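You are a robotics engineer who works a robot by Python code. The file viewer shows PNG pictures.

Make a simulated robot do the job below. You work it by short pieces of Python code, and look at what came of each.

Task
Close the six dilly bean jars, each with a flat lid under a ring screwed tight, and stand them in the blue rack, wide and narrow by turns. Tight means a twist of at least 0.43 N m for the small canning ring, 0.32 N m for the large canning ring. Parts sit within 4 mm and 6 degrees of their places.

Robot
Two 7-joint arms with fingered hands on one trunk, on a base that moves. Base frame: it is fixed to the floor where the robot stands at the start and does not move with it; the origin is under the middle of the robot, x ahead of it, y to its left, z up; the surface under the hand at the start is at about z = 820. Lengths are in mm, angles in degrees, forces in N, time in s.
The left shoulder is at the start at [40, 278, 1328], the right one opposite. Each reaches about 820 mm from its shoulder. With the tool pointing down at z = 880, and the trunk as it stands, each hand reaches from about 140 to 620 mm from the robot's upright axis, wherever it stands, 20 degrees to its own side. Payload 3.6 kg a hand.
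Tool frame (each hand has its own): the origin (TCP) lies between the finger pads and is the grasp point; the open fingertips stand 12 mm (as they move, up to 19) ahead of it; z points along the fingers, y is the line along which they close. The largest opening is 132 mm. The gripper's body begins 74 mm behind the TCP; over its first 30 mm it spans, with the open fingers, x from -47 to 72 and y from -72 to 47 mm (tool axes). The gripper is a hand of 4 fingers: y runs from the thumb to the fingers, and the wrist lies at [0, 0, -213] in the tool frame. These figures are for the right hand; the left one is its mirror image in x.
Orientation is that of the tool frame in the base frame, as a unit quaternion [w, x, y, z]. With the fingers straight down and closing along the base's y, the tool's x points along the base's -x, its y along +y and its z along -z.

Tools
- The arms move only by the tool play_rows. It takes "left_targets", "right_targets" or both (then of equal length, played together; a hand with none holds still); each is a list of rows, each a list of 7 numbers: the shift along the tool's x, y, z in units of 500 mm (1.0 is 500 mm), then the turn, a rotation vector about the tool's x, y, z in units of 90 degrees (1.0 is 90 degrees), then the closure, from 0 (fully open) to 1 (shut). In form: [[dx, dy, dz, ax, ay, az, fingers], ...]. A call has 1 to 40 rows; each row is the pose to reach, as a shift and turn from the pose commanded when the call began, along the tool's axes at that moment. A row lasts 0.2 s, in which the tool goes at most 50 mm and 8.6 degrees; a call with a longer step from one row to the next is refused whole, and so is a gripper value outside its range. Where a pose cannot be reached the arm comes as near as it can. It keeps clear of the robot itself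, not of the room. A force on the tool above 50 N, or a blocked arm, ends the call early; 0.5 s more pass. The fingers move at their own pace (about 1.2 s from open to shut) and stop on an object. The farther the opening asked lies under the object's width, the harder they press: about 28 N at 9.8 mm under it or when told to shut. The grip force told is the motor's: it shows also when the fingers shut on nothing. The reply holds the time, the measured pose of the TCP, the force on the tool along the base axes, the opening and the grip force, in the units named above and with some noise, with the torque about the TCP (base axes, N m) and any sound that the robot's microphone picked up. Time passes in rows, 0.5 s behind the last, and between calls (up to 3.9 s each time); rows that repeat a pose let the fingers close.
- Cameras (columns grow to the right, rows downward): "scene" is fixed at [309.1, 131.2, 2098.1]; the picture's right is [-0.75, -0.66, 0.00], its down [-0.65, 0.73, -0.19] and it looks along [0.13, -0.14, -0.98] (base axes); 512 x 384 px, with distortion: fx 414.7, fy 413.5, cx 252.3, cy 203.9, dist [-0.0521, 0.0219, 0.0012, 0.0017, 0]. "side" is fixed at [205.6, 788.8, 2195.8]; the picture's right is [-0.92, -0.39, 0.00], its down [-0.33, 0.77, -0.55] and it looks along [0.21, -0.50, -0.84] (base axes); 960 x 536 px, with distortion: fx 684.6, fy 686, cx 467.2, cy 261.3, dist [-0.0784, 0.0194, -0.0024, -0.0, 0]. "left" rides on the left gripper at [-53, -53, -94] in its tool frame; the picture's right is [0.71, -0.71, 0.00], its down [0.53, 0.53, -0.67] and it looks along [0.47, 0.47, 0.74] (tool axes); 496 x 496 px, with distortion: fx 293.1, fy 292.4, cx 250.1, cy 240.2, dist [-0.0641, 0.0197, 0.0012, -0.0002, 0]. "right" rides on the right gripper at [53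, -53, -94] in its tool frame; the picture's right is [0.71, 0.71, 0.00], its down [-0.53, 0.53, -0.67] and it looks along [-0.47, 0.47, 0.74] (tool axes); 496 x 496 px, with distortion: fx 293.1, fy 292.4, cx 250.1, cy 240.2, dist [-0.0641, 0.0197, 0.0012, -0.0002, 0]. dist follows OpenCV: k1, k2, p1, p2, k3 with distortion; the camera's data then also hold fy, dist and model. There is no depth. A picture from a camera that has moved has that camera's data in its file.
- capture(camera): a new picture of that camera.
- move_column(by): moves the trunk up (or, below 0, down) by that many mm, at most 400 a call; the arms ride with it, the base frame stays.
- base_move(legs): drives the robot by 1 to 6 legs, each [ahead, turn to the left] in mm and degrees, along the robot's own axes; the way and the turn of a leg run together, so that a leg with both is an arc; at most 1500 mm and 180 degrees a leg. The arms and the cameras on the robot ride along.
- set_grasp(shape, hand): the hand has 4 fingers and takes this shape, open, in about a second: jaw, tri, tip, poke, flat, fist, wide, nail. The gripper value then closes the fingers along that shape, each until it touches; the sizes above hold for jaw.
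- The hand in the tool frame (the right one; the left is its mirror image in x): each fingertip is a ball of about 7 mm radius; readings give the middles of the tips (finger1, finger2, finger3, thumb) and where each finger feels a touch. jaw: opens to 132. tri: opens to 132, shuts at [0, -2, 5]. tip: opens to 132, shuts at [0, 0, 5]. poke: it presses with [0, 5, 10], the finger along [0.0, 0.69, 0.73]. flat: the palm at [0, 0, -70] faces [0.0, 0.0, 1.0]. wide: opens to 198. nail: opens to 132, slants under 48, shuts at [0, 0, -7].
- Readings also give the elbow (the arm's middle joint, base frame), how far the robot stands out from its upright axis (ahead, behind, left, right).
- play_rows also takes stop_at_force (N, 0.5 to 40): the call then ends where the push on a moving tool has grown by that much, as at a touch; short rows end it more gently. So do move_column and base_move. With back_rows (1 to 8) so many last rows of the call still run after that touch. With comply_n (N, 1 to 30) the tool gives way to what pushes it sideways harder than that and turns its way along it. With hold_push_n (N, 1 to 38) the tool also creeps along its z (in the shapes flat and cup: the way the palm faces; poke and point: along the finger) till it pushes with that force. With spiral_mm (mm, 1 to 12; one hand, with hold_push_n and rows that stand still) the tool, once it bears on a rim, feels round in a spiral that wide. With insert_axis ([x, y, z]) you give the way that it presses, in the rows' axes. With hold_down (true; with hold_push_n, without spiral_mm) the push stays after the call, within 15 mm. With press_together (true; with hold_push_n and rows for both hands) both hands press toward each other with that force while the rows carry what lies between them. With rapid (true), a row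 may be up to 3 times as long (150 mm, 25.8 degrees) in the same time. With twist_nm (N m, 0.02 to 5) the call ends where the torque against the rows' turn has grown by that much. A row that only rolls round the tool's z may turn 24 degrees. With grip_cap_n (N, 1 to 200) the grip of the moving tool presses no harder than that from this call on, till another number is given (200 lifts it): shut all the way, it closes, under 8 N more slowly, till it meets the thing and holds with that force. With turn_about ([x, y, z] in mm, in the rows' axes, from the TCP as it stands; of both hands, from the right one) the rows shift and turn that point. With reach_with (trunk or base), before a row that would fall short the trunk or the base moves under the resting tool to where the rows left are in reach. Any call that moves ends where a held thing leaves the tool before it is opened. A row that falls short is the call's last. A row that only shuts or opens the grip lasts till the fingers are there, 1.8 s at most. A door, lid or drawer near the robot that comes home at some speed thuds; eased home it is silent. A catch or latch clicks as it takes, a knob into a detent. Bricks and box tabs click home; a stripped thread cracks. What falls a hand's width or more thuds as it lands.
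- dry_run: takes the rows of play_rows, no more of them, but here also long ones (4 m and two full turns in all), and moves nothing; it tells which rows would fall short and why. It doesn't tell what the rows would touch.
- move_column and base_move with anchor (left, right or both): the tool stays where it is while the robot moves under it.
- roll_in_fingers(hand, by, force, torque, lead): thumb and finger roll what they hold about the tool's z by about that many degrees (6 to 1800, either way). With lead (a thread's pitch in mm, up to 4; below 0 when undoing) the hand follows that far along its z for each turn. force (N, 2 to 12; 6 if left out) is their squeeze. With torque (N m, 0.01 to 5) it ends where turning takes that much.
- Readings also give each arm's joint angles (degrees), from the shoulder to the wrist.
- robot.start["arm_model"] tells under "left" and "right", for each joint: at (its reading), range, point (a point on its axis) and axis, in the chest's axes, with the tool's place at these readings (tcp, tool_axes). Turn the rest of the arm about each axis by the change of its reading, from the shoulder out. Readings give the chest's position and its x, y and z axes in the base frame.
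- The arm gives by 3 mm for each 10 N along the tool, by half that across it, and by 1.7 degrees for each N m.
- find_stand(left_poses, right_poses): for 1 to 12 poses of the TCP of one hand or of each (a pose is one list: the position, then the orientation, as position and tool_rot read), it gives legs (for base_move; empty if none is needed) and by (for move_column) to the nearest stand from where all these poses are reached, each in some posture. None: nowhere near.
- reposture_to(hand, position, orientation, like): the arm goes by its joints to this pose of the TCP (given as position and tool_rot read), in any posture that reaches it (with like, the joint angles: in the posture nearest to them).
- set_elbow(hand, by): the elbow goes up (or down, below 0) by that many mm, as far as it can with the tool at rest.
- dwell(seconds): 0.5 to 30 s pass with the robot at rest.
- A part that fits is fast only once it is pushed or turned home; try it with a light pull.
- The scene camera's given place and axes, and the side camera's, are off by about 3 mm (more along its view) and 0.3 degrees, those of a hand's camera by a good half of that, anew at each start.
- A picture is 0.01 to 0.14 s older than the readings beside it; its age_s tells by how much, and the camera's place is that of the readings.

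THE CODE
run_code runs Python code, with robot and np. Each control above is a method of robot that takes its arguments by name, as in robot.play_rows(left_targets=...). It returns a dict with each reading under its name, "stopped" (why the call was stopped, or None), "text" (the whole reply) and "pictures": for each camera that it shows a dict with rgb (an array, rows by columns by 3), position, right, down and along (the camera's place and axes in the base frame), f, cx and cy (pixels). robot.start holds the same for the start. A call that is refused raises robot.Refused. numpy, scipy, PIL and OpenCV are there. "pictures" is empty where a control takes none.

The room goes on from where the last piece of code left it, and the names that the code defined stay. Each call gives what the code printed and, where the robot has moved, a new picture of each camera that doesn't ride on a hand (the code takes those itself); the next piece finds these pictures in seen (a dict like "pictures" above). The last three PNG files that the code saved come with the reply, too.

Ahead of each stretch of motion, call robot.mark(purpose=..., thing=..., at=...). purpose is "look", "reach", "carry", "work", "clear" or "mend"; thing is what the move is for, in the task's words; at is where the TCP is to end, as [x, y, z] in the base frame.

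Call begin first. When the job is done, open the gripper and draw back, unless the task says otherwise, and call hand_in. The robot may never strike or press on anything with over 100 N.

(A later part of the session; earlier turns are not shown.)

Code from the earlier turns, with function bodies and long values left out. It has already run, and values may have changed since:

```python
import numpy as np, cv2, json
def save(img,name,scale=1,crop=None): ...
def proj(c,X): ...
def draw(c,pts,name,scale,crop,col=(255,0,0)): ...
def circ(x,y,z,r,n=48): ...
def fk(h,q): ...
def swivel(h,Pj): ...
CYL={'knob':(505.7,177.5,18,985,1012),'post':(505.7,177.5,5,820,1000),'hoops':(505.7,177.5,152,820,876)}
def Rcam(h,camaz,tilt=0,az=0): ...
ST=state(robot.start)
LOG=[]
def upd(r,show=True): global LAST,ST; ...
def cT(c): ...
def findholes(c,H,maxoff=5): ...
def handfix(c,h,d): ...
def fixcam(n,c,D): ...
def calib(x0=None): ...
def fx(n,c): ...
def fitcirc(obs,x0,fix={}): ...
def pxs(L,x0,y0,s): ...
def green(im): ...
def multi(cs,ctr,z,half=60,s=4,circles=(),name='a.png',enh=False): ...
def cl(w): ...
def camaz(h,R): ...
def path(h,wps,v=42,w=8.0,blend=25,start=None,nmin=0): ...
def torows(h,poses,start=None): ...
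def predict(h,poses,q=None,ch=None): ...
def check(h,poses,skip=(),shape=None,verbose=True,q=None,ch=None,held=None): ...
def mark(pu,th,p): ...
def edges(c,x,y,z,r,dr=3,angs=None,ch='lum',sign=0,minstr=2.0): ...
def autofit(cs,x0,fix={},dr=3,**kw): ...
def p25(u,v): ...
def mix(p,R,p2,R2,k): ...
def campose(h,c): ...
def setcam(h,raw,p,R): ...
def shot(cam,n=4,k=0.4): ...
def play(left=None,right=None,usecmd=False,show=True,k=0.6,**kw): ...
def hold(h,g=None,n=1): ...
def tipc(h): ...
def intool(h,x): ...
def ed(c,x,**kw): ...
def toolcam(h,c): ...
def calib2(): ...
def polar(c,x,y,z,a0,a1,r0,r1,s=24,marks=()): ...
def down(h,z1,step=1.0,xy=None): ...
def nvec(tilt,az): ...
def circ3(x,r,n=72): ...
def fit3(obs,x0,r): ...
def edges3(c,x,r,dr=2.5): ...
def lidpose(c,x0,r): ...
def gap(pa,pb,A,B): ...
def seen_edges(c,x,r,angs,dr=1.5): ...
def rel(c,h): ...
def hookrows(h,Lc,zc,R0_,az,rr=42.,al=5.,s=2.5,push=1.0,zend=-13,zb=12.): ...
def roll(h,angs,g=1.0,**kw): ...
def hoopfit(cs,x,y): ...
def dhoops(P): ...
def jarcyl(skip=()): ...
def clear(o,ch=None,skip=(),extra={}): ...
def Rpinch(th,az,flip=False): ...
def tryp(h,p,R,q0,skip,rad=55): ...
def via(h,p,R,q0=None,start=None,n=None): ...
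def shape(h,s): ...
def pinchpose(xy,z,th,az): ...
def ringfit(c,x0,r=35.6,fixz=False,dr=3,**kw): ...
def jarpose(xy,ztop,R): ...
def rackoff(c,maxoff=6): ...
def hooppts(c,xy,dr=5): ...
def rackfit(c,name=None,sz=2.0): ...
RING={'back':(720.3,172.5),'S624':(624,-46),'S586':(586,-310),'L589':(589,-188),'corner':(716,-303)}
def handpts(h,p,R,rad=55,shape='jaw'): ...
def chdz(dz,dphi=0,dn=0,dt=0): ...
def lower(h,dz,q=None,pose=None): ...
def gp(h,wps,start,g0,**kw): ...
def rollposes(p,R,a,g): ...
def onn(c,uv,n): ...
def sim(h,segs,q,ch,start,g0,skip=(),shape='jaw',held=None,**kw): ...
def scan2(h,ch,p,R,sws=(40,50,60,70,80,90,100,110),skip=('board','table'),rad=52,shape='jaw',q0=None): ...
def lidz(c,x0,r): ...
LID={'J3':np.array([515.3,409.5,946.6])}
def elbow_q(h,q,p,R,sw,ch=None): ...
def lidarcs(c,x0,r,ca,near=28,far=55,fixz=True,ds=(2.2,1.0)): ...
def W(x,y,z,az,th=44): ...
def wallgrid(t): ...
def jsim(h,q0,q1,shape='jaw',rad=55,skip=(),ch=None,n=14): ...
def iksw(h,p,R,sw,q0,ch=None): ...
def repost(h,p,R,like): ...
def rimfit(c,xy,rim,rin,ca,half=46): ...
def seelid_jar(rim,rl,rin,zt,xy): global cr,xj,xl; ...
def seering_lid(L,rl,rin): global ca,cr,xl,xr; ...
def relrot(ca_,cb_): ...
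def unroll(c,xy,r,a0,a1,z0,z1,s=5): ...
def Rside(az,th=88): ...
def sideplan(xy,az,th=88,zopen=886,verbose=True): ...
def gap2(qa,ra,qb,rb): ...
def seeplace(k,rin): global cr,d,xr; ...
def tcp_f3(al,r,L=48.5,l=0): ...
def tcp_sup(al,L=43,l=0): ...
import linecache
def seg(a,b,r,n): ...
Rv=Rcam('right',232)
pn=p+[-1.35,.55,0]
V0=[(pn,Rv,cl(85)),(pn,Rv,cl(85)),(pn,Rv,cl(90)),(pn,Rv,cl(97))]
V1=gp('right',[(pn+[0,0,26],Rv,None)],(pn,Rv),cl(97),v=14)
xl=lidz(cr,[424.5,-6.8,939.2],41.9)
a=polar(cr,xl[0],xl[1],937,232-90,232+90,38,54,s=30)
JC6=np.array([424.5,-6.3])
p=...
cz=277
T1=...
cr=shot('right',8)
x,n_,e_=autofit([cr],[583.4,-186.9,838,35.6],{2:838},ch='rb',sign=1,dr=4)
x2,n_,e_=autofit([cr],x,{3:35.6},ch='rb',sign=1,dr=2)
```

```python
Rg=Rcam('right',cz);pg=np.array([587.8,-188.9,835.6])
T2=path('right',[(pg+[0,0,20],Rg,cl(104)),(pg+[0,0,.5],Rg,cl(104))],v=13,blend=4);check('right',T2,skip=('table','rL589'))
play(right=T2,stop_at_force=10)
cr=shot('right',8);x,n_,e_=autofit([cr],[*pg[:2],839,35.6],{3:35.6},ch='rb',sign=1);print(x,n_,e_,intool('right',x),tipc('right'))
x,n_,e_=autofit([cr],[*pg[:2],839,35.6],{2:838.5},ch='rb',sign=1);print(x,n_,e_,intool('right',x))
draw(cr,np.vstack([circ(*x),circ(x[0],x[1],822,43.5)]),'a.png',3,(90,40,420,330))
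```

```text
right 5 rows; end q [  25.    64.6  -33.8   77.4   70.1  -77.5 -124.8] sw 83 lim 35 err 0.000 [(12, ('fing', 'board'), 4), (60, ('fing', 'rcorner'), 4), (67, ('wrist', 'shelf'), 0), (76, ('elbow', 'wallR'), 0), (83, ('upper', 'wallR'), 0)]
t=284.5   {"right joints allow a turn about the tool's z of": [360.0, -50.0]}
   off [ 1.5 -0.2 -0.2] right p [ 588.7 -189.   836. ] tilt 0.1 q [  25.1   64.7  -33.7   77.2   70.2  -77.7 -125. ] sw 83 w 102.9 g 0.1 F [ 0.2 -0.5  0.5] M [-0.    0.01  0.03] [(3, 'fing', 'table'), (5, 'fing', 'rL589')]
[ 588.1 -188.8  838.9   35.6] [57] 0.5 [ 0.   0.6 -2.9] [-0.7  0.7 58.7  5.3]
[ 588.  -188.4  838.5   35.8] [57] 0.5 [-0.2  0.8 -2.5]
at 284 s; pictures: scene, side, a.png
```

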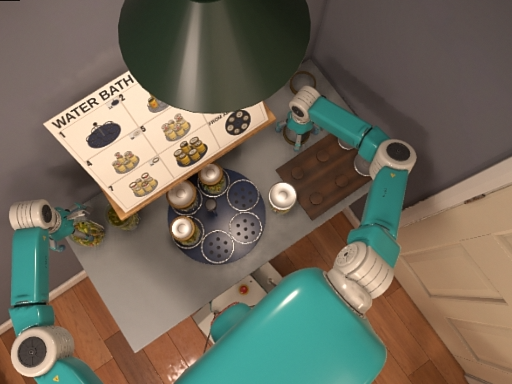

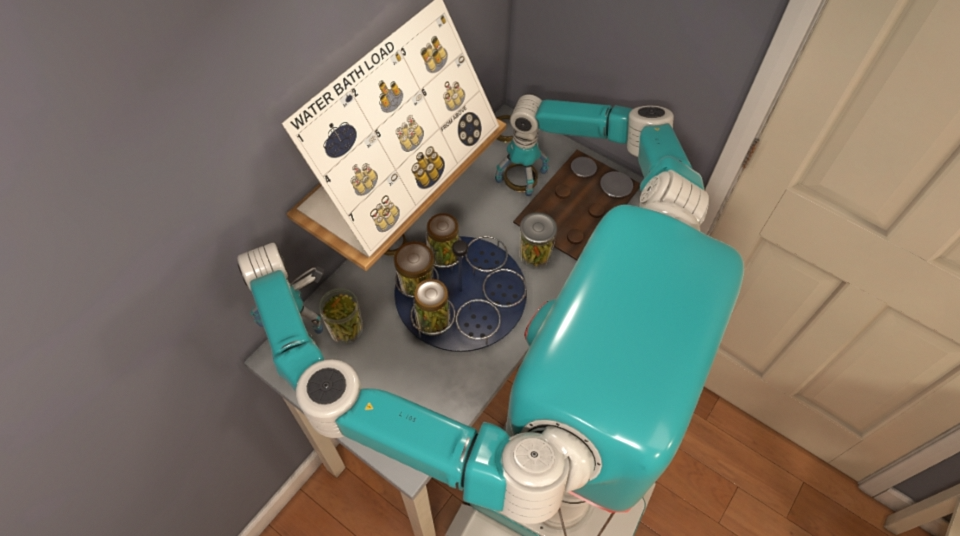

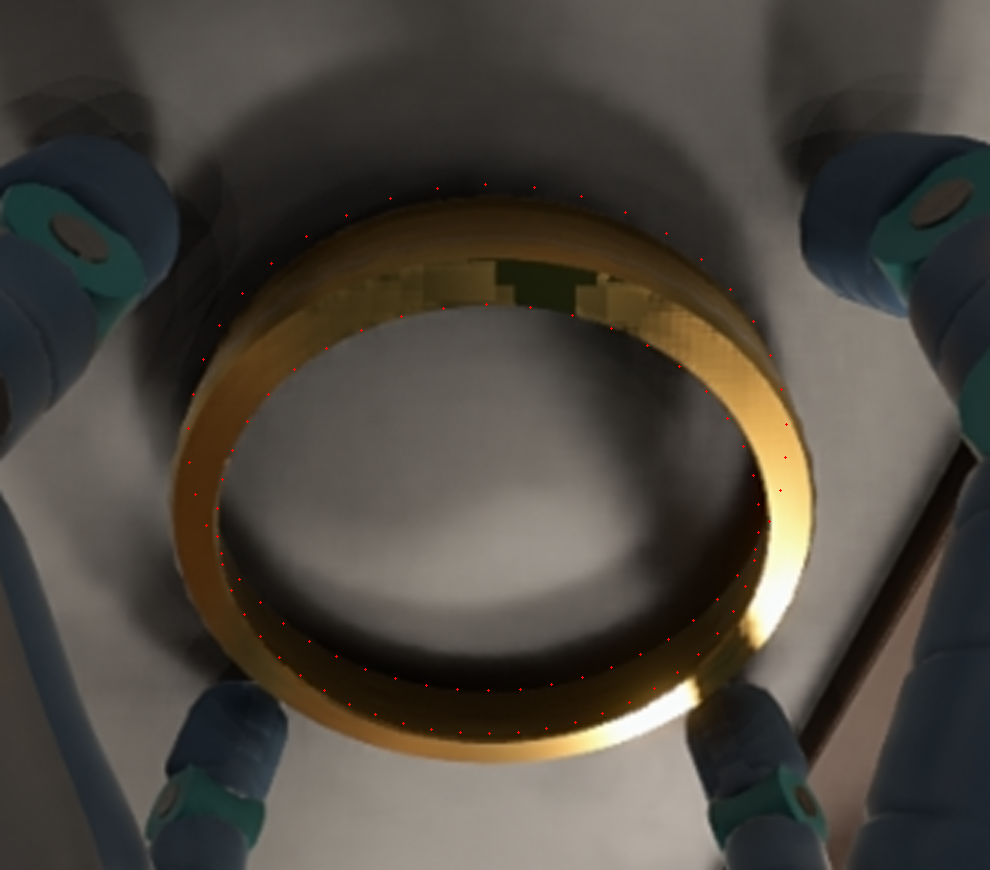

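```python
pg=ST['right']['p']+[-.3,0,-.8]
play(right=[(pg,Rg,cl(95)),(pg,Rg,1.),(pg,Rg,1.)],grip_cap_n=200)
cr=shot('right',8);x,n_,e_=autofit([cr],[*pg[:2],838.8,35.6],{3:35.6},ch='rb',sign=1);print(x,n_,e_,intool('right',x),tipc('right'))
print({k:v for k,v in LAST.items() if 'touch' in k})
draw(cr,np.vstack([circ(*x)]),'a.png',3,(90,40,420,330))
CYL.pop('rL589');RING.pop('L589')
p=ST['right']['p'];cz=362
T3=path('right',[(p+[0,0,30],Rg,None),([555,-160,915],Rcam('right',292),None),([495,-95,968],Rcam('right',322),None),([*LID['J6'][:2],972],Rcam('right',cz),None)],blend=14)
B=check('right',[(a,b,cl(82)) for a,b,c in T3],skip=('table',))
print(np.array([np.r_[x,swivel('right',fk('right',x)[2])] for x,_ in B]).round()[::2])
B2=check('right',rollposes(np.r_[JC6,942],Rcam('right',cz),320,cl(82)),skip=('J6',),q=lower('right',30,q=B[-1][0],pose=T3[-1][:2]))
print(np.array([np.r_[x,swivel('right',fk('right',x)[2])] for x,_ in B2]).round()[::4])
```

```text
t=286.4   {'left_mean force': [-0.17, -0.3, 0.06], 'right_mean force': [0.21, 0.25, 0.11], 'right_touch': [[40.6, 0.1, 5.3], [0.9, 44.0, 5.3], [-47.5, 0.1, 5.0], [-0.2, -44.1, 5.3]], "right joints allow a turn about the tool's z of": [360.0, -50.0]}
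   off [ 0.3 -0.   0.2] right p [ 588.4 -189.1  835.3] tilt 0.1 q [  25.    64.7  -33.6   77.4   70.2  -77.6 -124.9] sw 83 w 80.0 g 27.9 F [-1.3  0.4 -0.3] M [-0.03  0.03  0.01] [(-6, 'fing', 'rL589'), (4, 'fing', 'table')]
[ 590.2 -189.1  839.4   35.6] [58] 0.6 [-1.4 -1.7 -4.1] [-2.8 -0.1 47.1  5.2]
{'right_touch': [[40.6, 0.1, 5.3], [0.9, 44.0, 5.3], [-47.5, 0.1, 5.0], [-0.2, -44.1, 5.3]]}
right 13 rows; end q [  27.5   75.7  -34.4  138.1   76.6  -93.  -156. ] sw 83 lim 6 err 0.000 [(15, ('fing', 'J6'), 8), (27, ('cam', 'shelf'), 8), (28, ('fing', 'board'), 0), (28, ('wrist', 'shelf'), 3), (32, ('body', 'shelf'), 4)]
[[  25.   66.  -33.   80.   71.  -79. -124.   83.]
 [  23.   74.  -30.   96.   76.  -83. -127.   86.]
 [  21.   79.  -29.  108.   78.  -85. -133.   88.]
 [  21.   82.  -28.  119.   81.  -87. -140.   89.]
 [  23.   81.  -29.  127.   79.  -88. -146.   87.]
 [  25.   78.  -32.  134.   78.  -91. -153.   85.]
 [  28.   76.  -34.  138.   77.  -93. -156.   83.]]
right 27 rows; end q [  11.1   52.3  -15.2  135.7   61.  -113.8  152.5] sw 57 lim 1 err 0.000 [(67, ('elbow', 'wallR'), 0), (68, ('fing', 'hoops'), 22), (71, ('cam', 'shelf'), 0), (71, ('upper', 'wallR'), 0), (75, ('fore0', 'wallR'), 0)]
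[[  24.   73.  -36.  137.   71.  -92. -145.   82.]
 [  20.   69.  -31.  136.   69.  -96. -100.   78.]
 [  17.   65.  -26.  136.   67. -101.  -54.   72.]
 [  14.   59.  -20.  136.   64. -107.  -10.   65.]
 [  11.   53.  -16.  136.   61. -113.   34.   58.]
 [  11.   53.  -16.  136.   61. -113.   82.   57.]
 [  11.   52.  -15.  136.   61. -114.  129.   57.]]
at 286 s; pictures: scene, side, a.png
```

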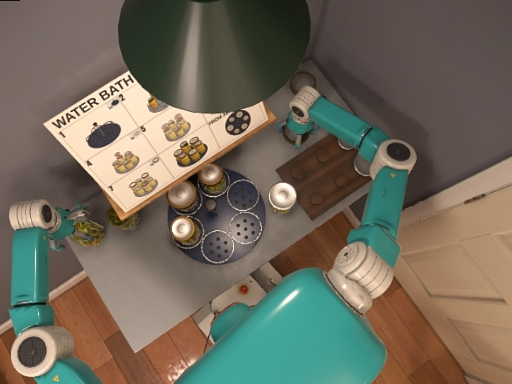

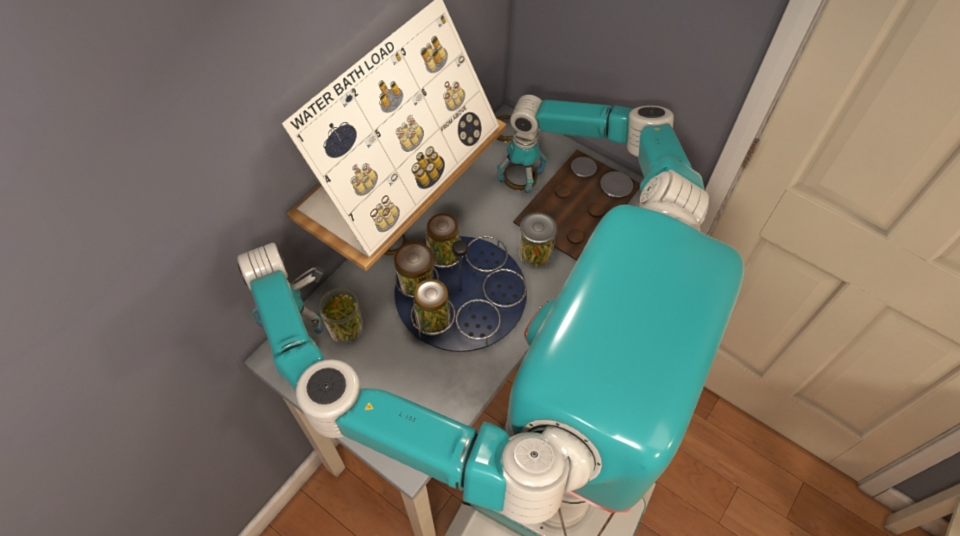

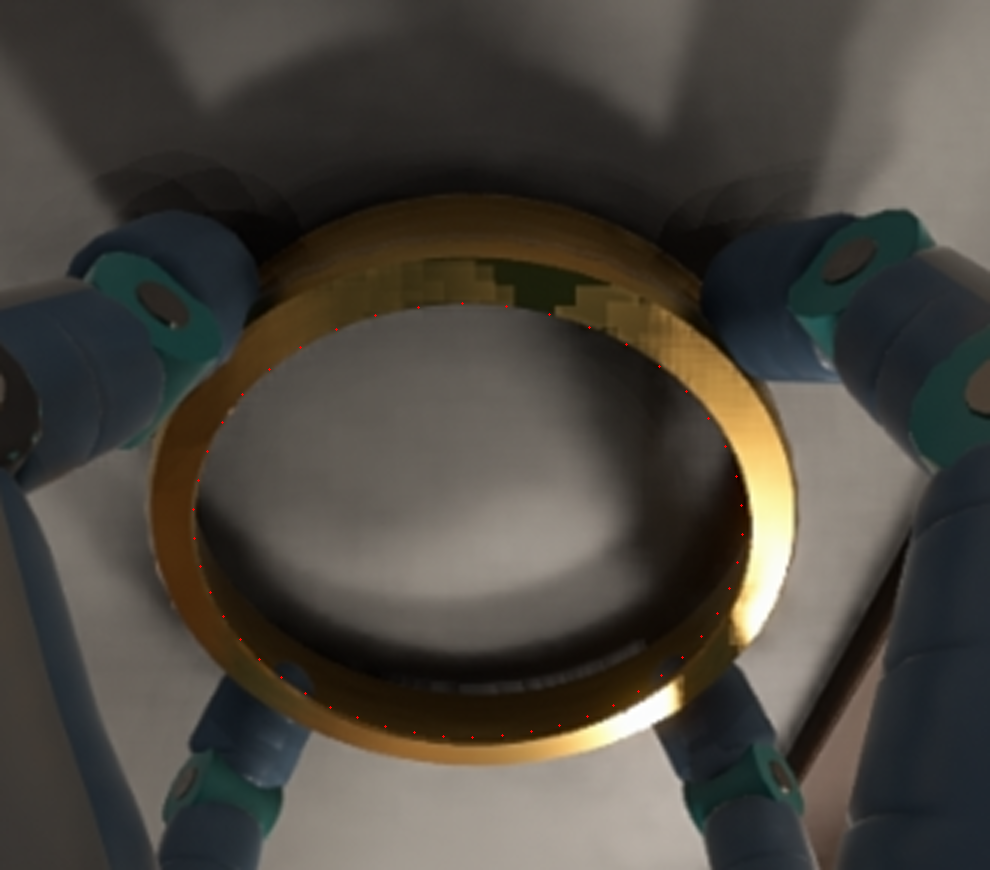

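```python
Rs=Rcam('right',cz);off=np.array([-2.8,-.2,0]);tgt=np.r_[LID['J6'][:2],966]-Rs@off
T3=path('right',[(p+[0,0,30],Rg,None),([555,-160,915],Rcam('right',292),None),([497,-97,972],Rcam('right',322),None),(tgt+[4,-4,8],Rcam('right',cz-3),None),(tgt,Rs,None)],blend=12)
B=check('right',[(a,b,cl(82)) for a,b,c in T3],skip=('table',));print(np.array([t[0] for t in T3]).round())
mark('carry','large canning ring',np.r_[tgt[:2],942])
play(right=T3)
seering_lid(LID['J6'],41.9,35.6);print(tipc('right'),LAST.get('right_touch'),ST['right']['p'])
```

```text
right 13 rows; end q [  26.8   75.5  -34.7  137.4   75.6  -92.3 -156.8] sw 83 lim 7 err 0.000 [(12, ('fing', 'J6'), 12), (24, ('cam', 'shelf'), 8), (28, ('fing', 'board'), 0), (28, ('wrist', 'shelf'), 3), (32, ('body', 'shelf'), 4)]
[[ 588. -189.  854.]
 [ 575. -178.  884.]
 [ 558. -163.  910.]
 [ 543. -147.  927.]
 [ 528. -130.  942.]
 [ 513. -114.  957.]
 [ 498.  -97.  970.]
 [ 484.  -80.  972.]
 [ 470.  -62.  973.]
 [ 456.  -44.  973.]
 [ 442.  -26.  974.]
 [ 432.  -14.  971.]
 [ 428.   -9.  966.]]
t=290.2   {'right_touch': [[40.4, 0.7, 5.2], [-0.6, 44.7, 5.0], [-47.3, -0.8, 5.4], [0.7, -44.0, 5.1]], "right joints allow a turn about the tool's z of": [330.0, -10.0]}
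   off [-2.1 -0.2  0.5] right p [426.3  -8.8 966.3] tilt 0.1 q [  26.8   76.3  -34.7  137.9   76.1  -91.9 -156.7] sw 84 w 79.9 g 27.8 F [ 0.4 -0.2 -0.1] M [-0.02 -0.    0.  ] [(14, 'fing', 'J6'), (54, 'cam', 'shelf')]
ring [426.4  -7.7 971.1  35.6] [59] 0.3 [-0.7 -1.6 -4.8]
[425.5  -8.6 939.4  41.9] [-1.3 -1.2 -1.3  1.5  0.6  1.3 -0.5 -0.1 -1.2 -1.5 -1.1 -1.2 -0.4  0.5  0.1  0.4  0.1  0.  -0.   0.2 -0.2  0.  -0.1 -0.6 -1.5  0.2 -1.1 -1.4  0.   0. ]
[-2.8 -0.1 47.1  5.2] [[40.4, 0.7, 5.2], [-0.6, 44.7, 5.0], [-47.3, -0.8, 5.4], [0.7, -44.0, 5.1]] [425.9  -9.4 966.3]
at 290 s; pictures: scene, side, a.png, b.png
```

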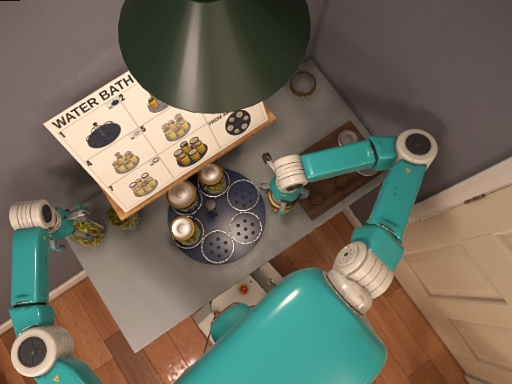

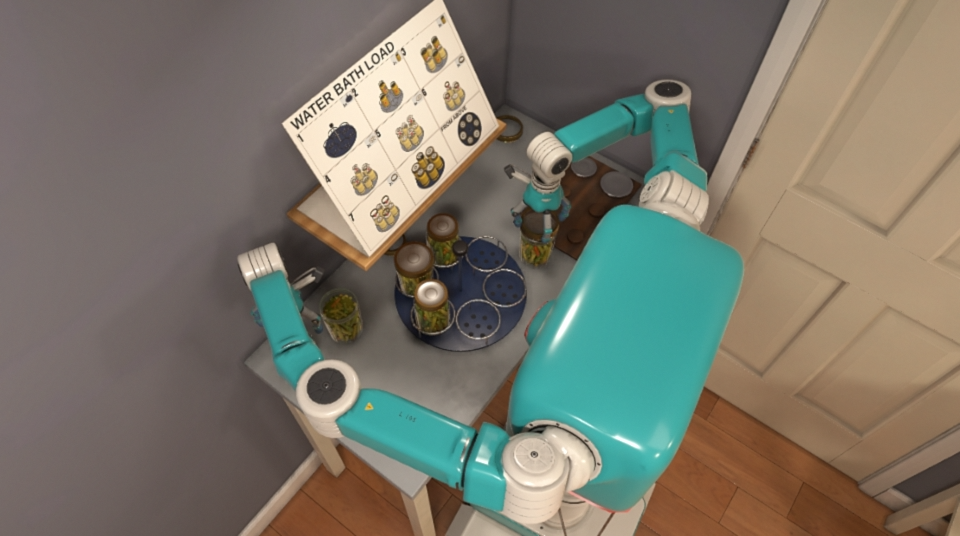

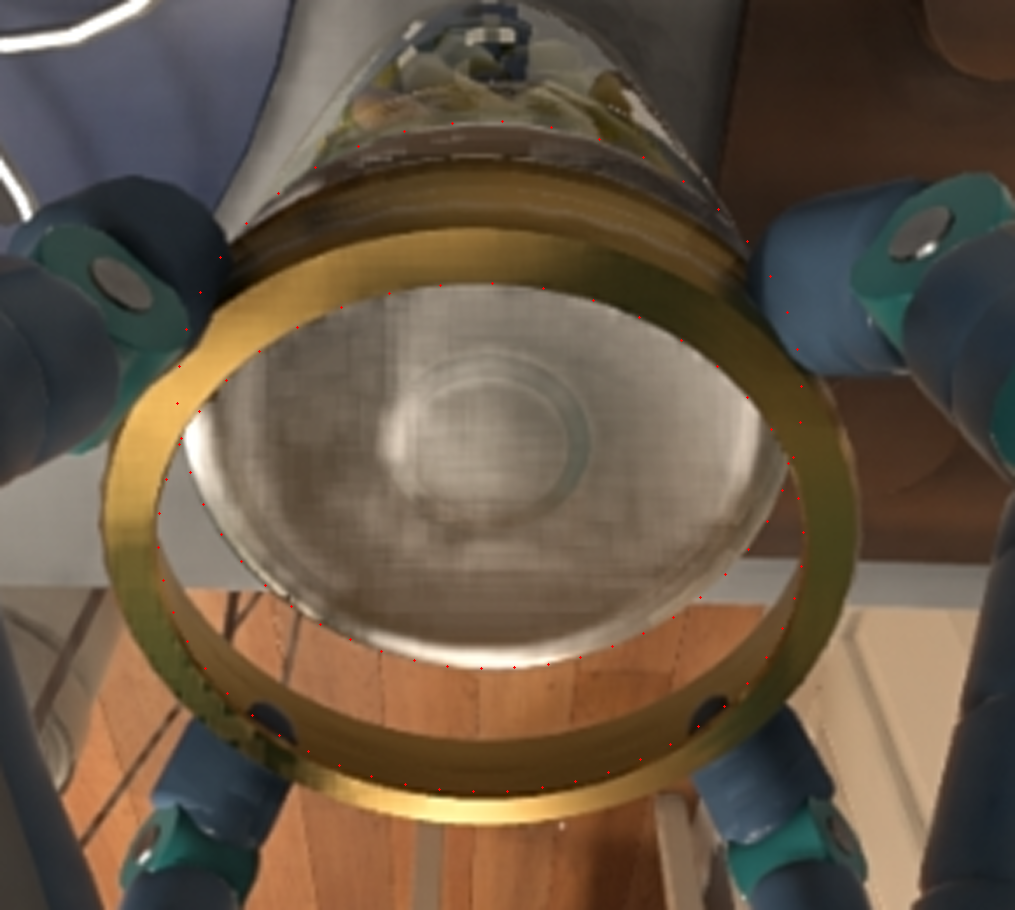

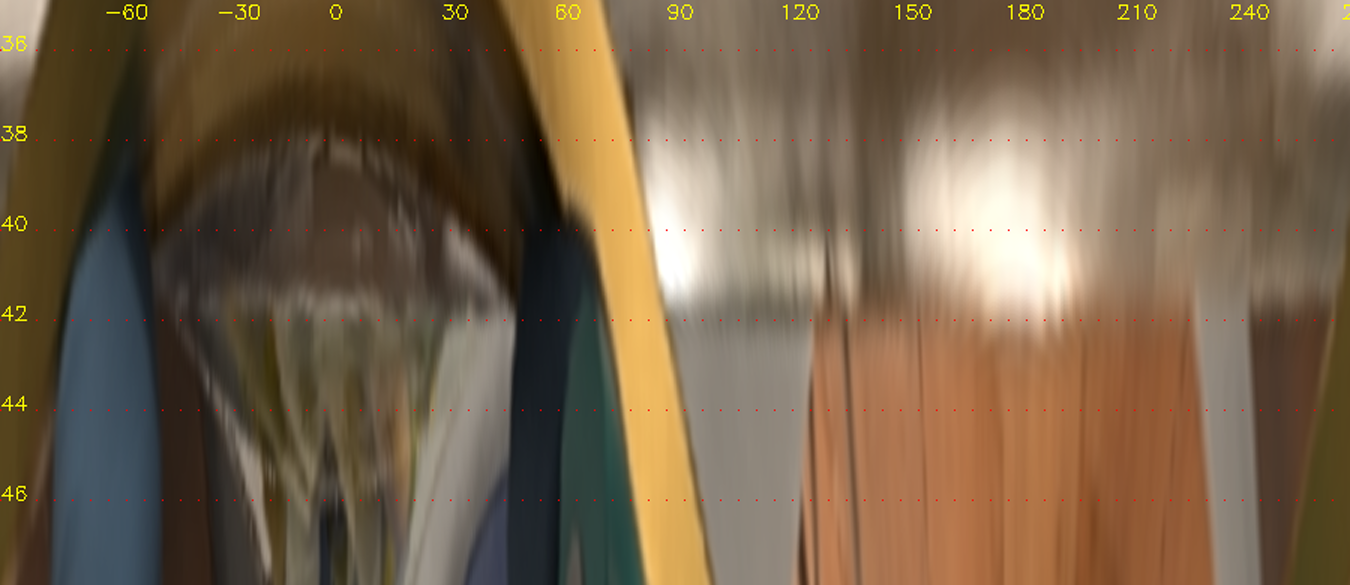

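```python
last=None
for i,s in enumerate(LOG):
    for h in('left','right'):
        if s[h]['g']>8 and s[h]['shape']=='jaw':
            T=s[h]['tips'];print(i,h,s[h]['p'].round(1),'w',s[h]['w'],'g',s[h]['g'],'c',((T[0,0]+T[2,0])/2).round(1),((T[1,1]+T[3,1])/2).round(1),'F',s[h]['F'].round(1))
```

```text
5 left [492.1 541.9 835.5] w 80.6 g 28.0 c -0.2 0.3 F [-0.2 -0.7 -0.1]
6 left [ 481.9  575.8 1000.6] w 80.1 g 28.2 c -0.2 0.3 F [-0.3 -0.5 -1.2]
7 left [ 481.7  576.  1000.9] w 80.0 g 28.0 c -0.2 0.3 F [-0.2  0.1 -0.9]
7 right [387.8 410.3 948.2] w 77.5 g 8.2 c 0.3 -0.2 F [ 0.6 -0.4 -1.1]
8 left [ 481.8  575.9 1000.8] w 80.0 g 27.9 c -0.2 0.3 F [ 0.1 -0.5 -1. ]
9 left [ 481.7  576.1 1001. ] w 80.0 g 28.0 c -0.2 0.3 F [ 0.9 -0.6 -0.7]
10 left [ 481.6  576.2 1001.1] w 80.1 g 28.0 c -0.2 0.3 F [ 0.5 -0.3 -0.3]
11 left [ 481.5  576.3 1001.3] w 80.1 g 27.8 c -0.2 0.3 F [-0.4  1.5  0.7]
12 left [ 481.5  576.4 1001.3] w 80.1 g 27.9 c -0.2 0.3 F [0.3 0.1 0. ]
13 left [387.6 412.7 983.4] w 80.1 g 28.0 c -0.2 0.3 F [-0.8 -0.   0.6]
14 left [388.3 410.3 962.1] w 80.1 g 27.6 c -0.2 0.3 F [0.8 0.7 0. ]
15 left [388.2 409.9 954.5] w 80.0 g 28.4 c -0.2 0.3 F [0.5 0.5 2.7]
16 left [388.9 411.3 952.2] w 80.1 g 28.1 c -0.2 0.3 F [0.4 0.2 3. ]
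17 left [388.2 410.8 960. ] w 80.1 g 27.7 c -0.2 0.3 F [0.1 0.5 1. ]
18 left [389.4 411.1 944.8] w 80.0 g 27.7 c -0.2 0.3 F [ 0.5 -1.7  2.3]
19 left [388.8 410.3 938.8] w 80.2 g 27.9 c -0.2 -0.6 F [0.2 0.  3.9]
20 left [391.1 408.6 937.6] w 79.7 g 27.8 c -0.2 -0.6 F [-0.   2.1  7.6]
40 right [624.7 -46.1 834.9] w 64.8 g 28.3 c -0.1 -0.8 F [-0.4  0.8 -0.2]
41 right [515.1 409.6 978.4] w 64.9 g 27.7 c -0.6 -0.8 F [-0.5  0.3 -0.4]
42 right [514.3 408.7 957.3] w 64.9 g 28.2 c -0.6 -0.8 F [2.2 1.1 0.3]
43 right [514.1 409.1 950.6] w 64.9 g 27.9 c -0.6 -0.8 F [-0.9  2.3  2.4]
44 right [513.4 408.9 944.2] w 65.5 g 28.3 c -0.6 -0.3 F [ 1.2 -0.6  3.6]
45 right [513.4 411.4 943. ] w 65.6 g 28.0 c -0.8 -0.3 F [-1.2 -1.3 32.6]
46 right [514.2 409.3 944.7] w 65.5 g 27.9 c -0.7 -0.3 F [0.2 1.7 2.1]
58 left [360.3 547.8 940.8] w 58.5 g 27.8 c -2.1 -1.7 F [-1.3 -0.9  0.1]
59 left [360.5 547.5 940.3] w 58.5 g 27.7 c -1.2 -1.7 F [-0.9  0.3  0.6]
60 left [360.2 547.8 940.4] w 58.5 g 27.3 c -1.2 -1.7 F [-1.   0.8  0.6]
61 left [470.9 420.7 945.6] w 58.4 g 27.8 c -1.2 -1.7 F [ 0.3  0.4 -6.7]
62 left [471.7 419.5 938.6] w 58.4 g 28.0 c -1.2 -1.7 F [-0.2 -1.9 -1.9]
68 right [ 580.9 -310.3  834.1] w 65.0 g 28.3 c -0.6 0.0 F [0.6 0.6 0.2]
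69 right [468.7 418.4 983.1] w 64.9 g 28.3 c -0.6 0.4 F [ 0.6 -0.6 -0.3]
70 right [471.8 417.1 959.6] w 64.9 g 28.3 c -0.6 0.4 F [0.3 0.2 1.6]
71 right [469.9 418.  961.8] w 64.9 g 28.2 c -0.6 0.4 F [-0.6 -0.1 -0.2]
72 right [469.1 418.6 957.2] w 65.4 g 27.9 c -0.6 0.4 F [ 0.4  0.5 -0.2]
73 right [470.6 418.4 948.8] w 65.5 g 28.3 c -0.6 0.4 F [ 2.1 -0.1  1.9]
74 right [469.9 419.5 943.5] w 65.5 g 27.9 c -0.2 0.4 F [0.7 0.5 2.6]
75 right [469.3 418.4 942.2] w 65.5 g 27.4 c 0.1 0.4 F [ 2.5 -3.7 32.4]
76 right [467.6 419.6 942.2] w 65.5 g 27.4 c 0.1 0.4 F [-0.9 -3.9 34.7]
77 right [468.4 420.2 944. ] w 65.5 g 27.8 c 0.4 0.4 F [-1.8  0.2  3.9]
78 right [468.6 420.2 944.2] w 65.5 g 27.9 c 0.4 0.4 F [-0.8  0.1  4.9]
79 right [469.4 420.2 952.2] w 65.5 g 27.4 c 0.5 0.4 F [-1.   0.4 -7.7]
80 left [470.2 430.3 883.8] w 107.2 g 28.1 c 1.5 1.6 F [0.7 0.8 0.4]
80 right [469.3 419.8 951.9] w 65.5 g 27.8 c 0.5 0.4 F [-1.   0.  -7.6]
81 left [470.  430.1 884.3] w 106.9 g 28.7 c 1.5 1.6 F [ 3.  -0.1  0.6]
81 right [469.1 419.6 952.4] w 65.5 g 27.9 c 0.5 0.4 F [-3.   0.9 -6.9]
82 left [469.5 429.9 883.9] w 106.9 g 27.4 c 1.5 1.6 F [ 2.2 -0.6 -0.1]
82 right [468.6 419.3 952.1] w 65.5 g 28.4 c 0.5 0.4 F [-2.2  0.1 -4.9]
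83 right [504.2 279.  997.2] w 65.4 g 27.6 c 0.5 0.4 F [-0.3 -0.7 -6.5]
84 right [505.3 281.2 951.1] w 65.4 g 28.1 c 0.5 0.4 F [-0.4  0.5 -6.3]
88 right [ 702.6 -161.4  932.2] w 74.5 g 28.3 c 2.2 -2.7 F [ 1.4 -0.1 -0.1]
89 right [427.5  -6.9 949.5] w 74.5 g 27.8 c 2.2 -2.7 F [ 0.2 -0.1 -7.4]
90 right [426.7  -7.5 931.8] w 74.5 g 28.1 c 2.2 -2.7 F [ 0.  -0.2 -3.5]
104 right [ 588.1 -189.1  835.4] w 80.0 g 27.9 c -2.8 -0.1 F [-1.3  0.4 -0.3]
105 right [425.9  -9.4 966.3] w 79.9 g 27.8 c -2.8 -0.1 F [ 0.4 -0.2 -0.1]
at 290 s; pictures: none, as the robot has not moved
```

```python
p=ST['right']['p'].copy();xy=p[:2]+[1.4,-.8]
play(right=[(np.r_[xy,z],Rs,1.) for z in (962.5,959,956.8,956.8)])
cr=shot('right',12);ca=camaz('right',ST['right']['R']);p=ST['right']['p']
rc=p+ST['right']['R']@[-3,0,0];print(p,rc)
xl=lidarcs(cr,[425.3,-8,939.4],41.9,ca,ds=(1.2,.7),near=1,far=75)
print('button',[autofit([cr],[*xl[:2],939.5,r_0],{2:939.5},dr=2.2,sign=sg,minstr=.8) for r_0,sg in((11.1,-1),(14,1))])
save(polar(cr,rc[0],rc[1],p[2]-13.3,ca+80,ca+280,34,48,s=36),'b.png',1.3)
save(polar(cr,rc[0],rc[1],p[2]-13.3,ca-60,ca+60,38,52,s=36),'c.png',1.3)
save(cr['rgb'],'a.png',3.5,(110,60,400,320))
```

```text
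t=291.5   {'right_touch': [[40.4, -0.7, 5.3], [0.5, 44.0, 4.7], [-47.0, -0.3, 4.6], [0.1, -43.6, 4.8]], "right joints allow a turn about the tool's z of": [330.0, -10.0]}
   off [ 1.7 -0.1 -0.4] right p [428.3 -10.2 956.6] tilt 0.1 q [  26.2   75.6  -35.7  136.8   74.5  -91.2 -157.4] sw 84 w 79.9 g 27.7 F [0.2 0.4 1.2] M [0.02 0.01 0.04] [(5, 'fing', 'J6'), (57, 'cam', 'shelf')]
[428.2 -10.5 956.3] [426.   -8.5 956.3]
[426.5  -8.5 939.4  41.9] [-0.3 -0.3 -0.3 -0.3 -0.3  0.  -0.4  0.1 -0.5 -0.6 -0.6  0.1  1.1  1.3  0.9  1.   0.5  0.4 -0.4  0.4 -0.6 -1.4 -0.2 -0.8 -1.3  0.   0. ]
button [(array([425.9,  -7.1, 939.5,  12.2]), [47], 0.45), (array([425.8,  -8.4, 939.5,  14.1]), [28], 0.2)]
at 292 s; pictures: scene, side, b.png, c.png, a.png
```

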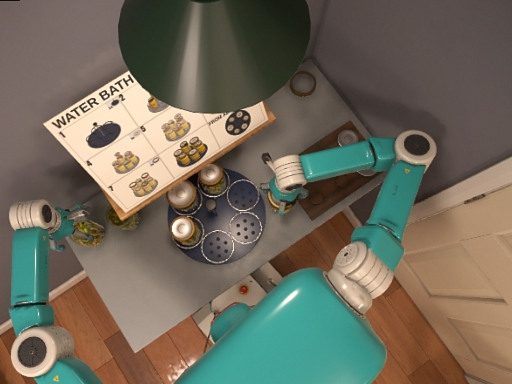

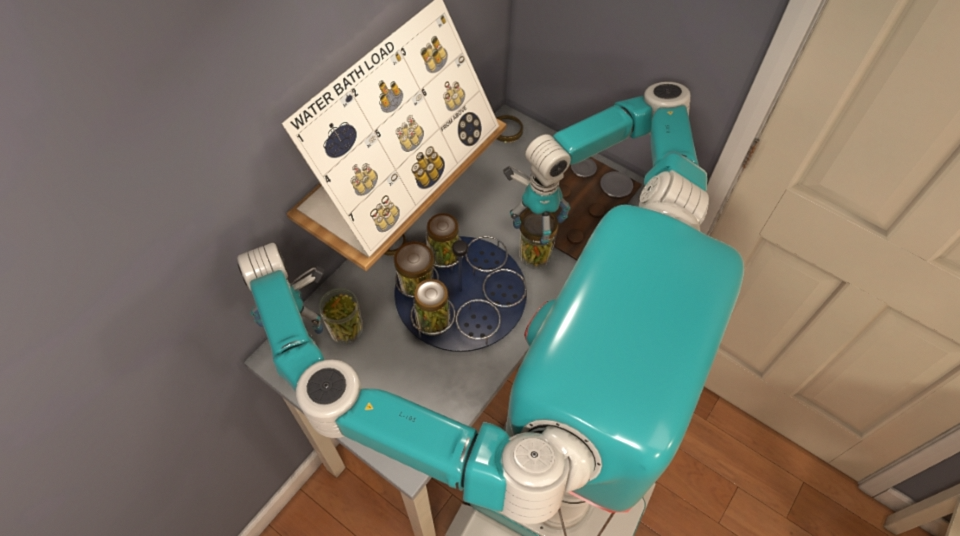

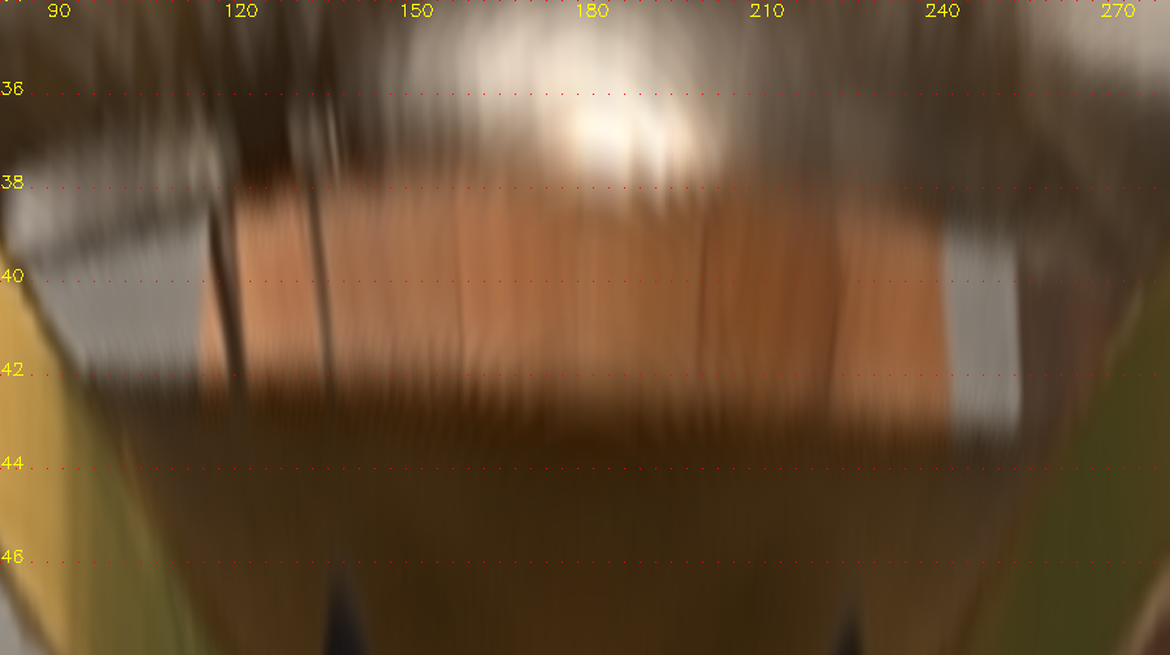

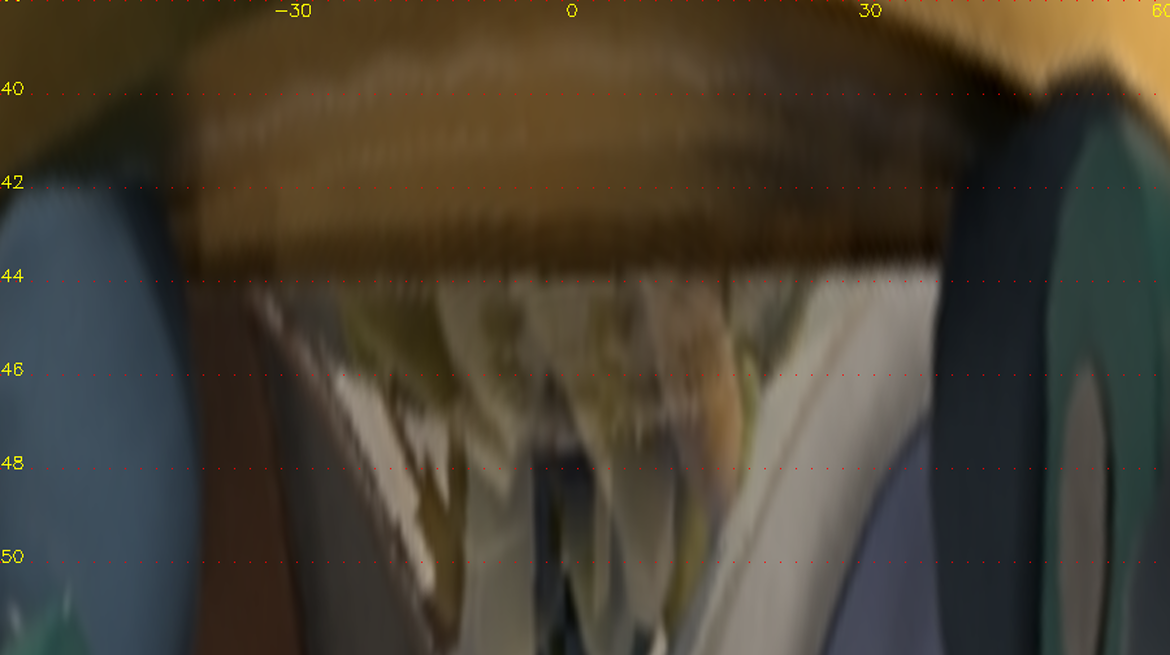

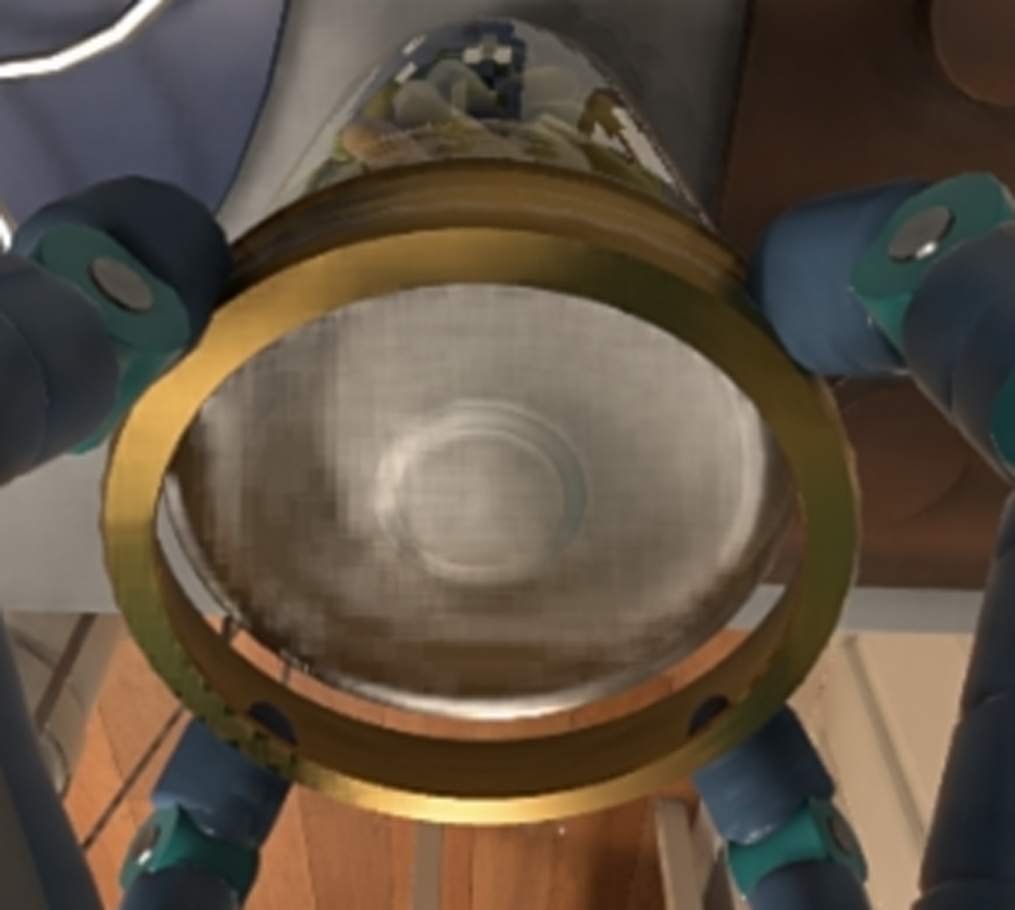

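```python
p=ST['right']['p'].copy();xy=p[:2]+[-.5,.8]
rows=[(np.r_[xy+np.array([-.7,0])*np.clip((952.5-z)/2,0,1),z],Rs,1.) for z in np.arange(p[2]-1.0,936,-1.3)]
play(right=rows,stop_at_force=7)
cr=shot('right',8);save(cr['rgb'],'a.png',3.5,(110,60,400,320));print(ST['right']['p'],tipc('right'))
```

```text
t=293.7 STOP: stopped in row 8 (right hand): the force on the tool changed by as much as was asked; the commanded pose now lies on the row's line, as far along as the tool got {'right_touch': [[40.8, 0.4, 5.2], [-0.3, 44.1, 5.1], [-46.3, 0.3, 4.8], [0.2, -44.1, 4.3]], "right joints allow a turn about the tool's z of": [340.0, -10.0], 'stopped in row 8 (right hand)': "the force on the tool changed by as much as was asked; the commanded pose now lies on the row's line, as far along as the tool got"}
   off [ 0.8  0.  11.8] right p [427.8  -9.7 948.9] tilt 0.2 q [  25.8   75.   -36.6  136.5   73.2  -90.8 -157.5] sw 84 w 79.9 g 27.8 F [0.6 0.5 0.4] M [-0.01 -0.    0.01] [(-2, 'fing', 'J6'), (61, 'cam', 'shelf')]
[427.3  -9.3 949.5] [-2.8 -0.1 47.1  5.2]
at 294 s; pictures: scene, side, a.png
```

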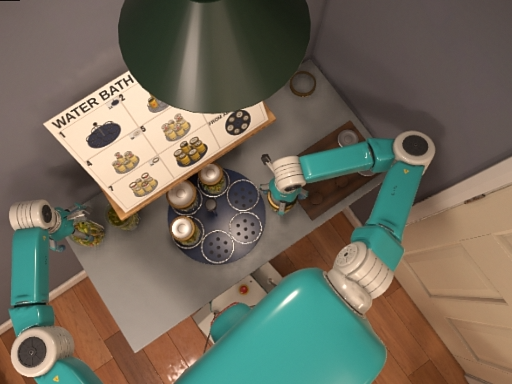

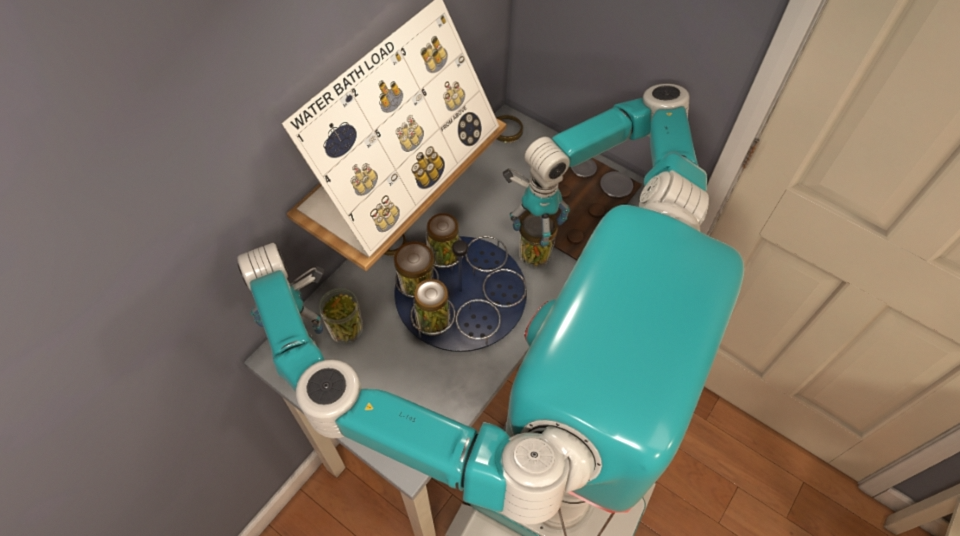

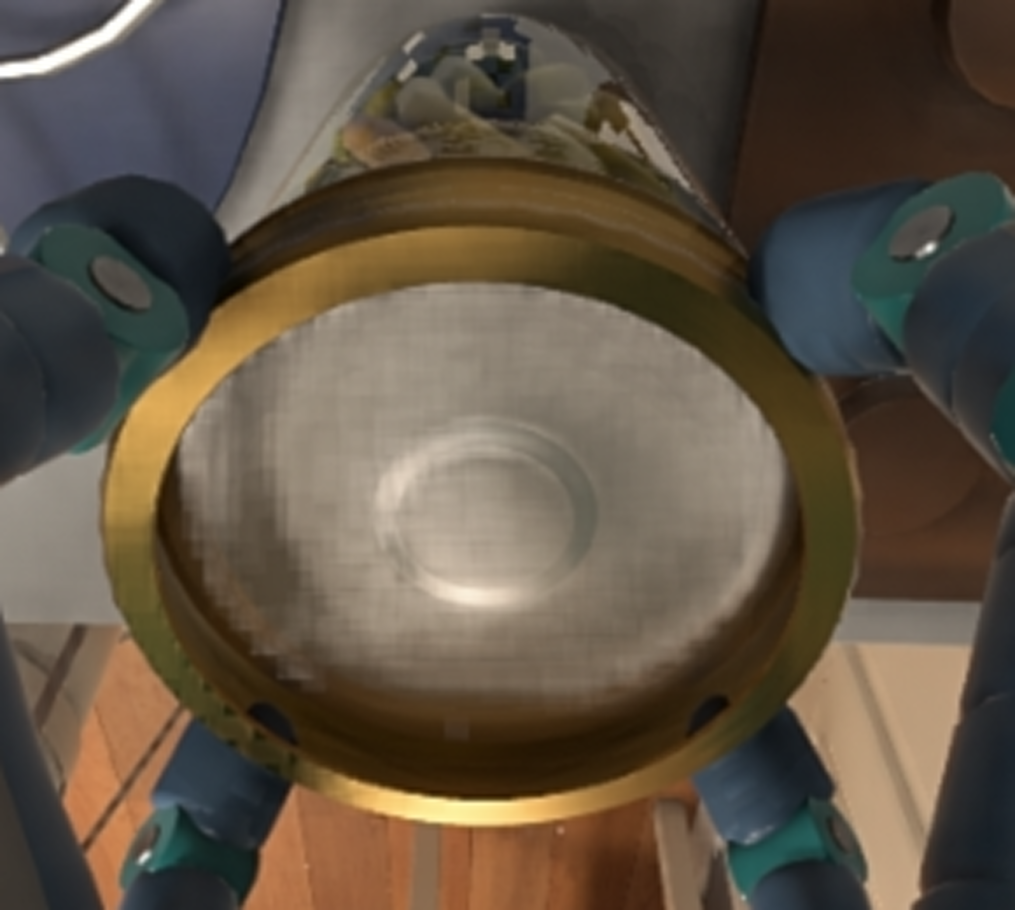

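```python
cr=shot('right',14);p=ST['right']['p'];ca=camaz('right',ST['right']['R'])
def nadir(c,ca,s0=.45,s1=1.1,half=45,name='b.png'):
    """picture in (azimuth about the camera's nadir, tan of the angle from straight down)"""
    aa=np.radians(ca+180+np.linspace(-half,half,1080));ss=np.linspace(s0,s1,600);A,S=np.meshgrid(aa,ss)
    X=np.asarray(c['position'])+100*np.stack([S.ravel()*np.cos(A.ravel()),S.ravel()*np.sin(A.ravel()),-np.ones(A.size)],1)
    uv=proj(c,X).astype(np.float32);im=cv2.remap(c['rgb'],uv[:,0].reshape(A.shape),uv[:,1].reshape(A.shape),cv2.INTER_CUBIC)
    for a in range(-half+5,half,5):
        k=int((a+half)/(2*half)*1079);im[::14,k]=(255,0,0);cv2.putText(im,str(a),(k,12),0,.4,(255,255,0),1)
    save(im,name);return im
im=nadir(cr,ca,.1,.75)
print(cr['position'],p,ca)
```

```text
[ 501.2   -6.3 1042.9] [427.3  -9.3 949.5] 1.9904895374977212
at 294 s; pictures: b.png
```

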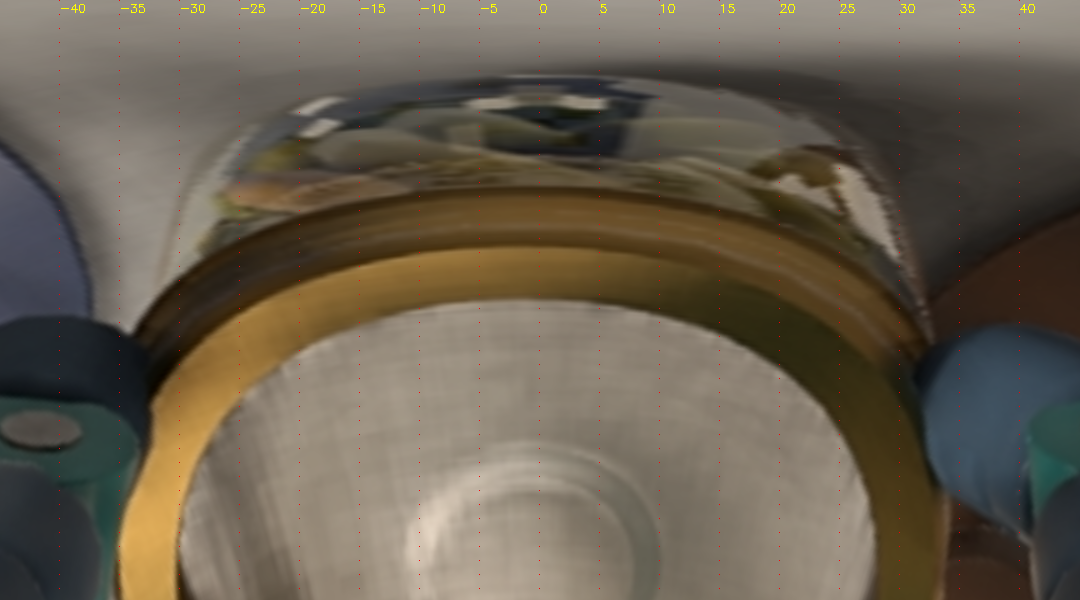

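```python
p=ST['right']['p'].copy();xy=p[:2]+[-1.3,-.9]
play(right=[(np.r_[xy,p[2]+.2],Rs,1.)]*2+[(np.r_[xy,z],Rs,1.) for z in np.arange(p[2]-1.2,936,-1.3)],stop_at_force=7)
cr=shot('right',8);save(cr['rgb'],'a.png',3.5,(110,60,400,320));print(ST['right']['p'],tipc('right'));im=nadir(cr,camaz('right',ST['right']['R']),.1,1.0)
```

```text
t=296.4 STOP: stopped in row 11 (right hand): the force on the tool changed by as much as was asked; the commanded pose now lies on the row's line, as far along as the tool got {'right_touch': [[42.0, 0.5, 5.1], [-0.5, 43.5, 5.0], [-45.5, 1.1, 5.3], [0.2, -43.7, 5.4]], "right joints allow a turn about the tool's z of": [340.0, -10.0], 'stopped in row 11 (right hand)': "the force on the tool changed by as much as was asked; the commanded pose now lies on the row's line, as far along as the tool got"}
   off [-0.4  0.9  5.3] right p [425.6  -9.3 941.9] tilt 0.3 q [  24.8   75.   -37.1  136.5   71.7  -89.8 -157.8] sw 84 w 79.9 g 27.9 F [-0.3 -2.1  3.5] M [ 0.05 -0.02  0.01] [(-7, 'fing', 'J6'), (65, 'elbow', 'wallR')]
[425.4  -9.7 942.5] [-2.8 -0.1 47.1  5.2]
at 296 s; pictures: scene, side, a.png, b.png
```

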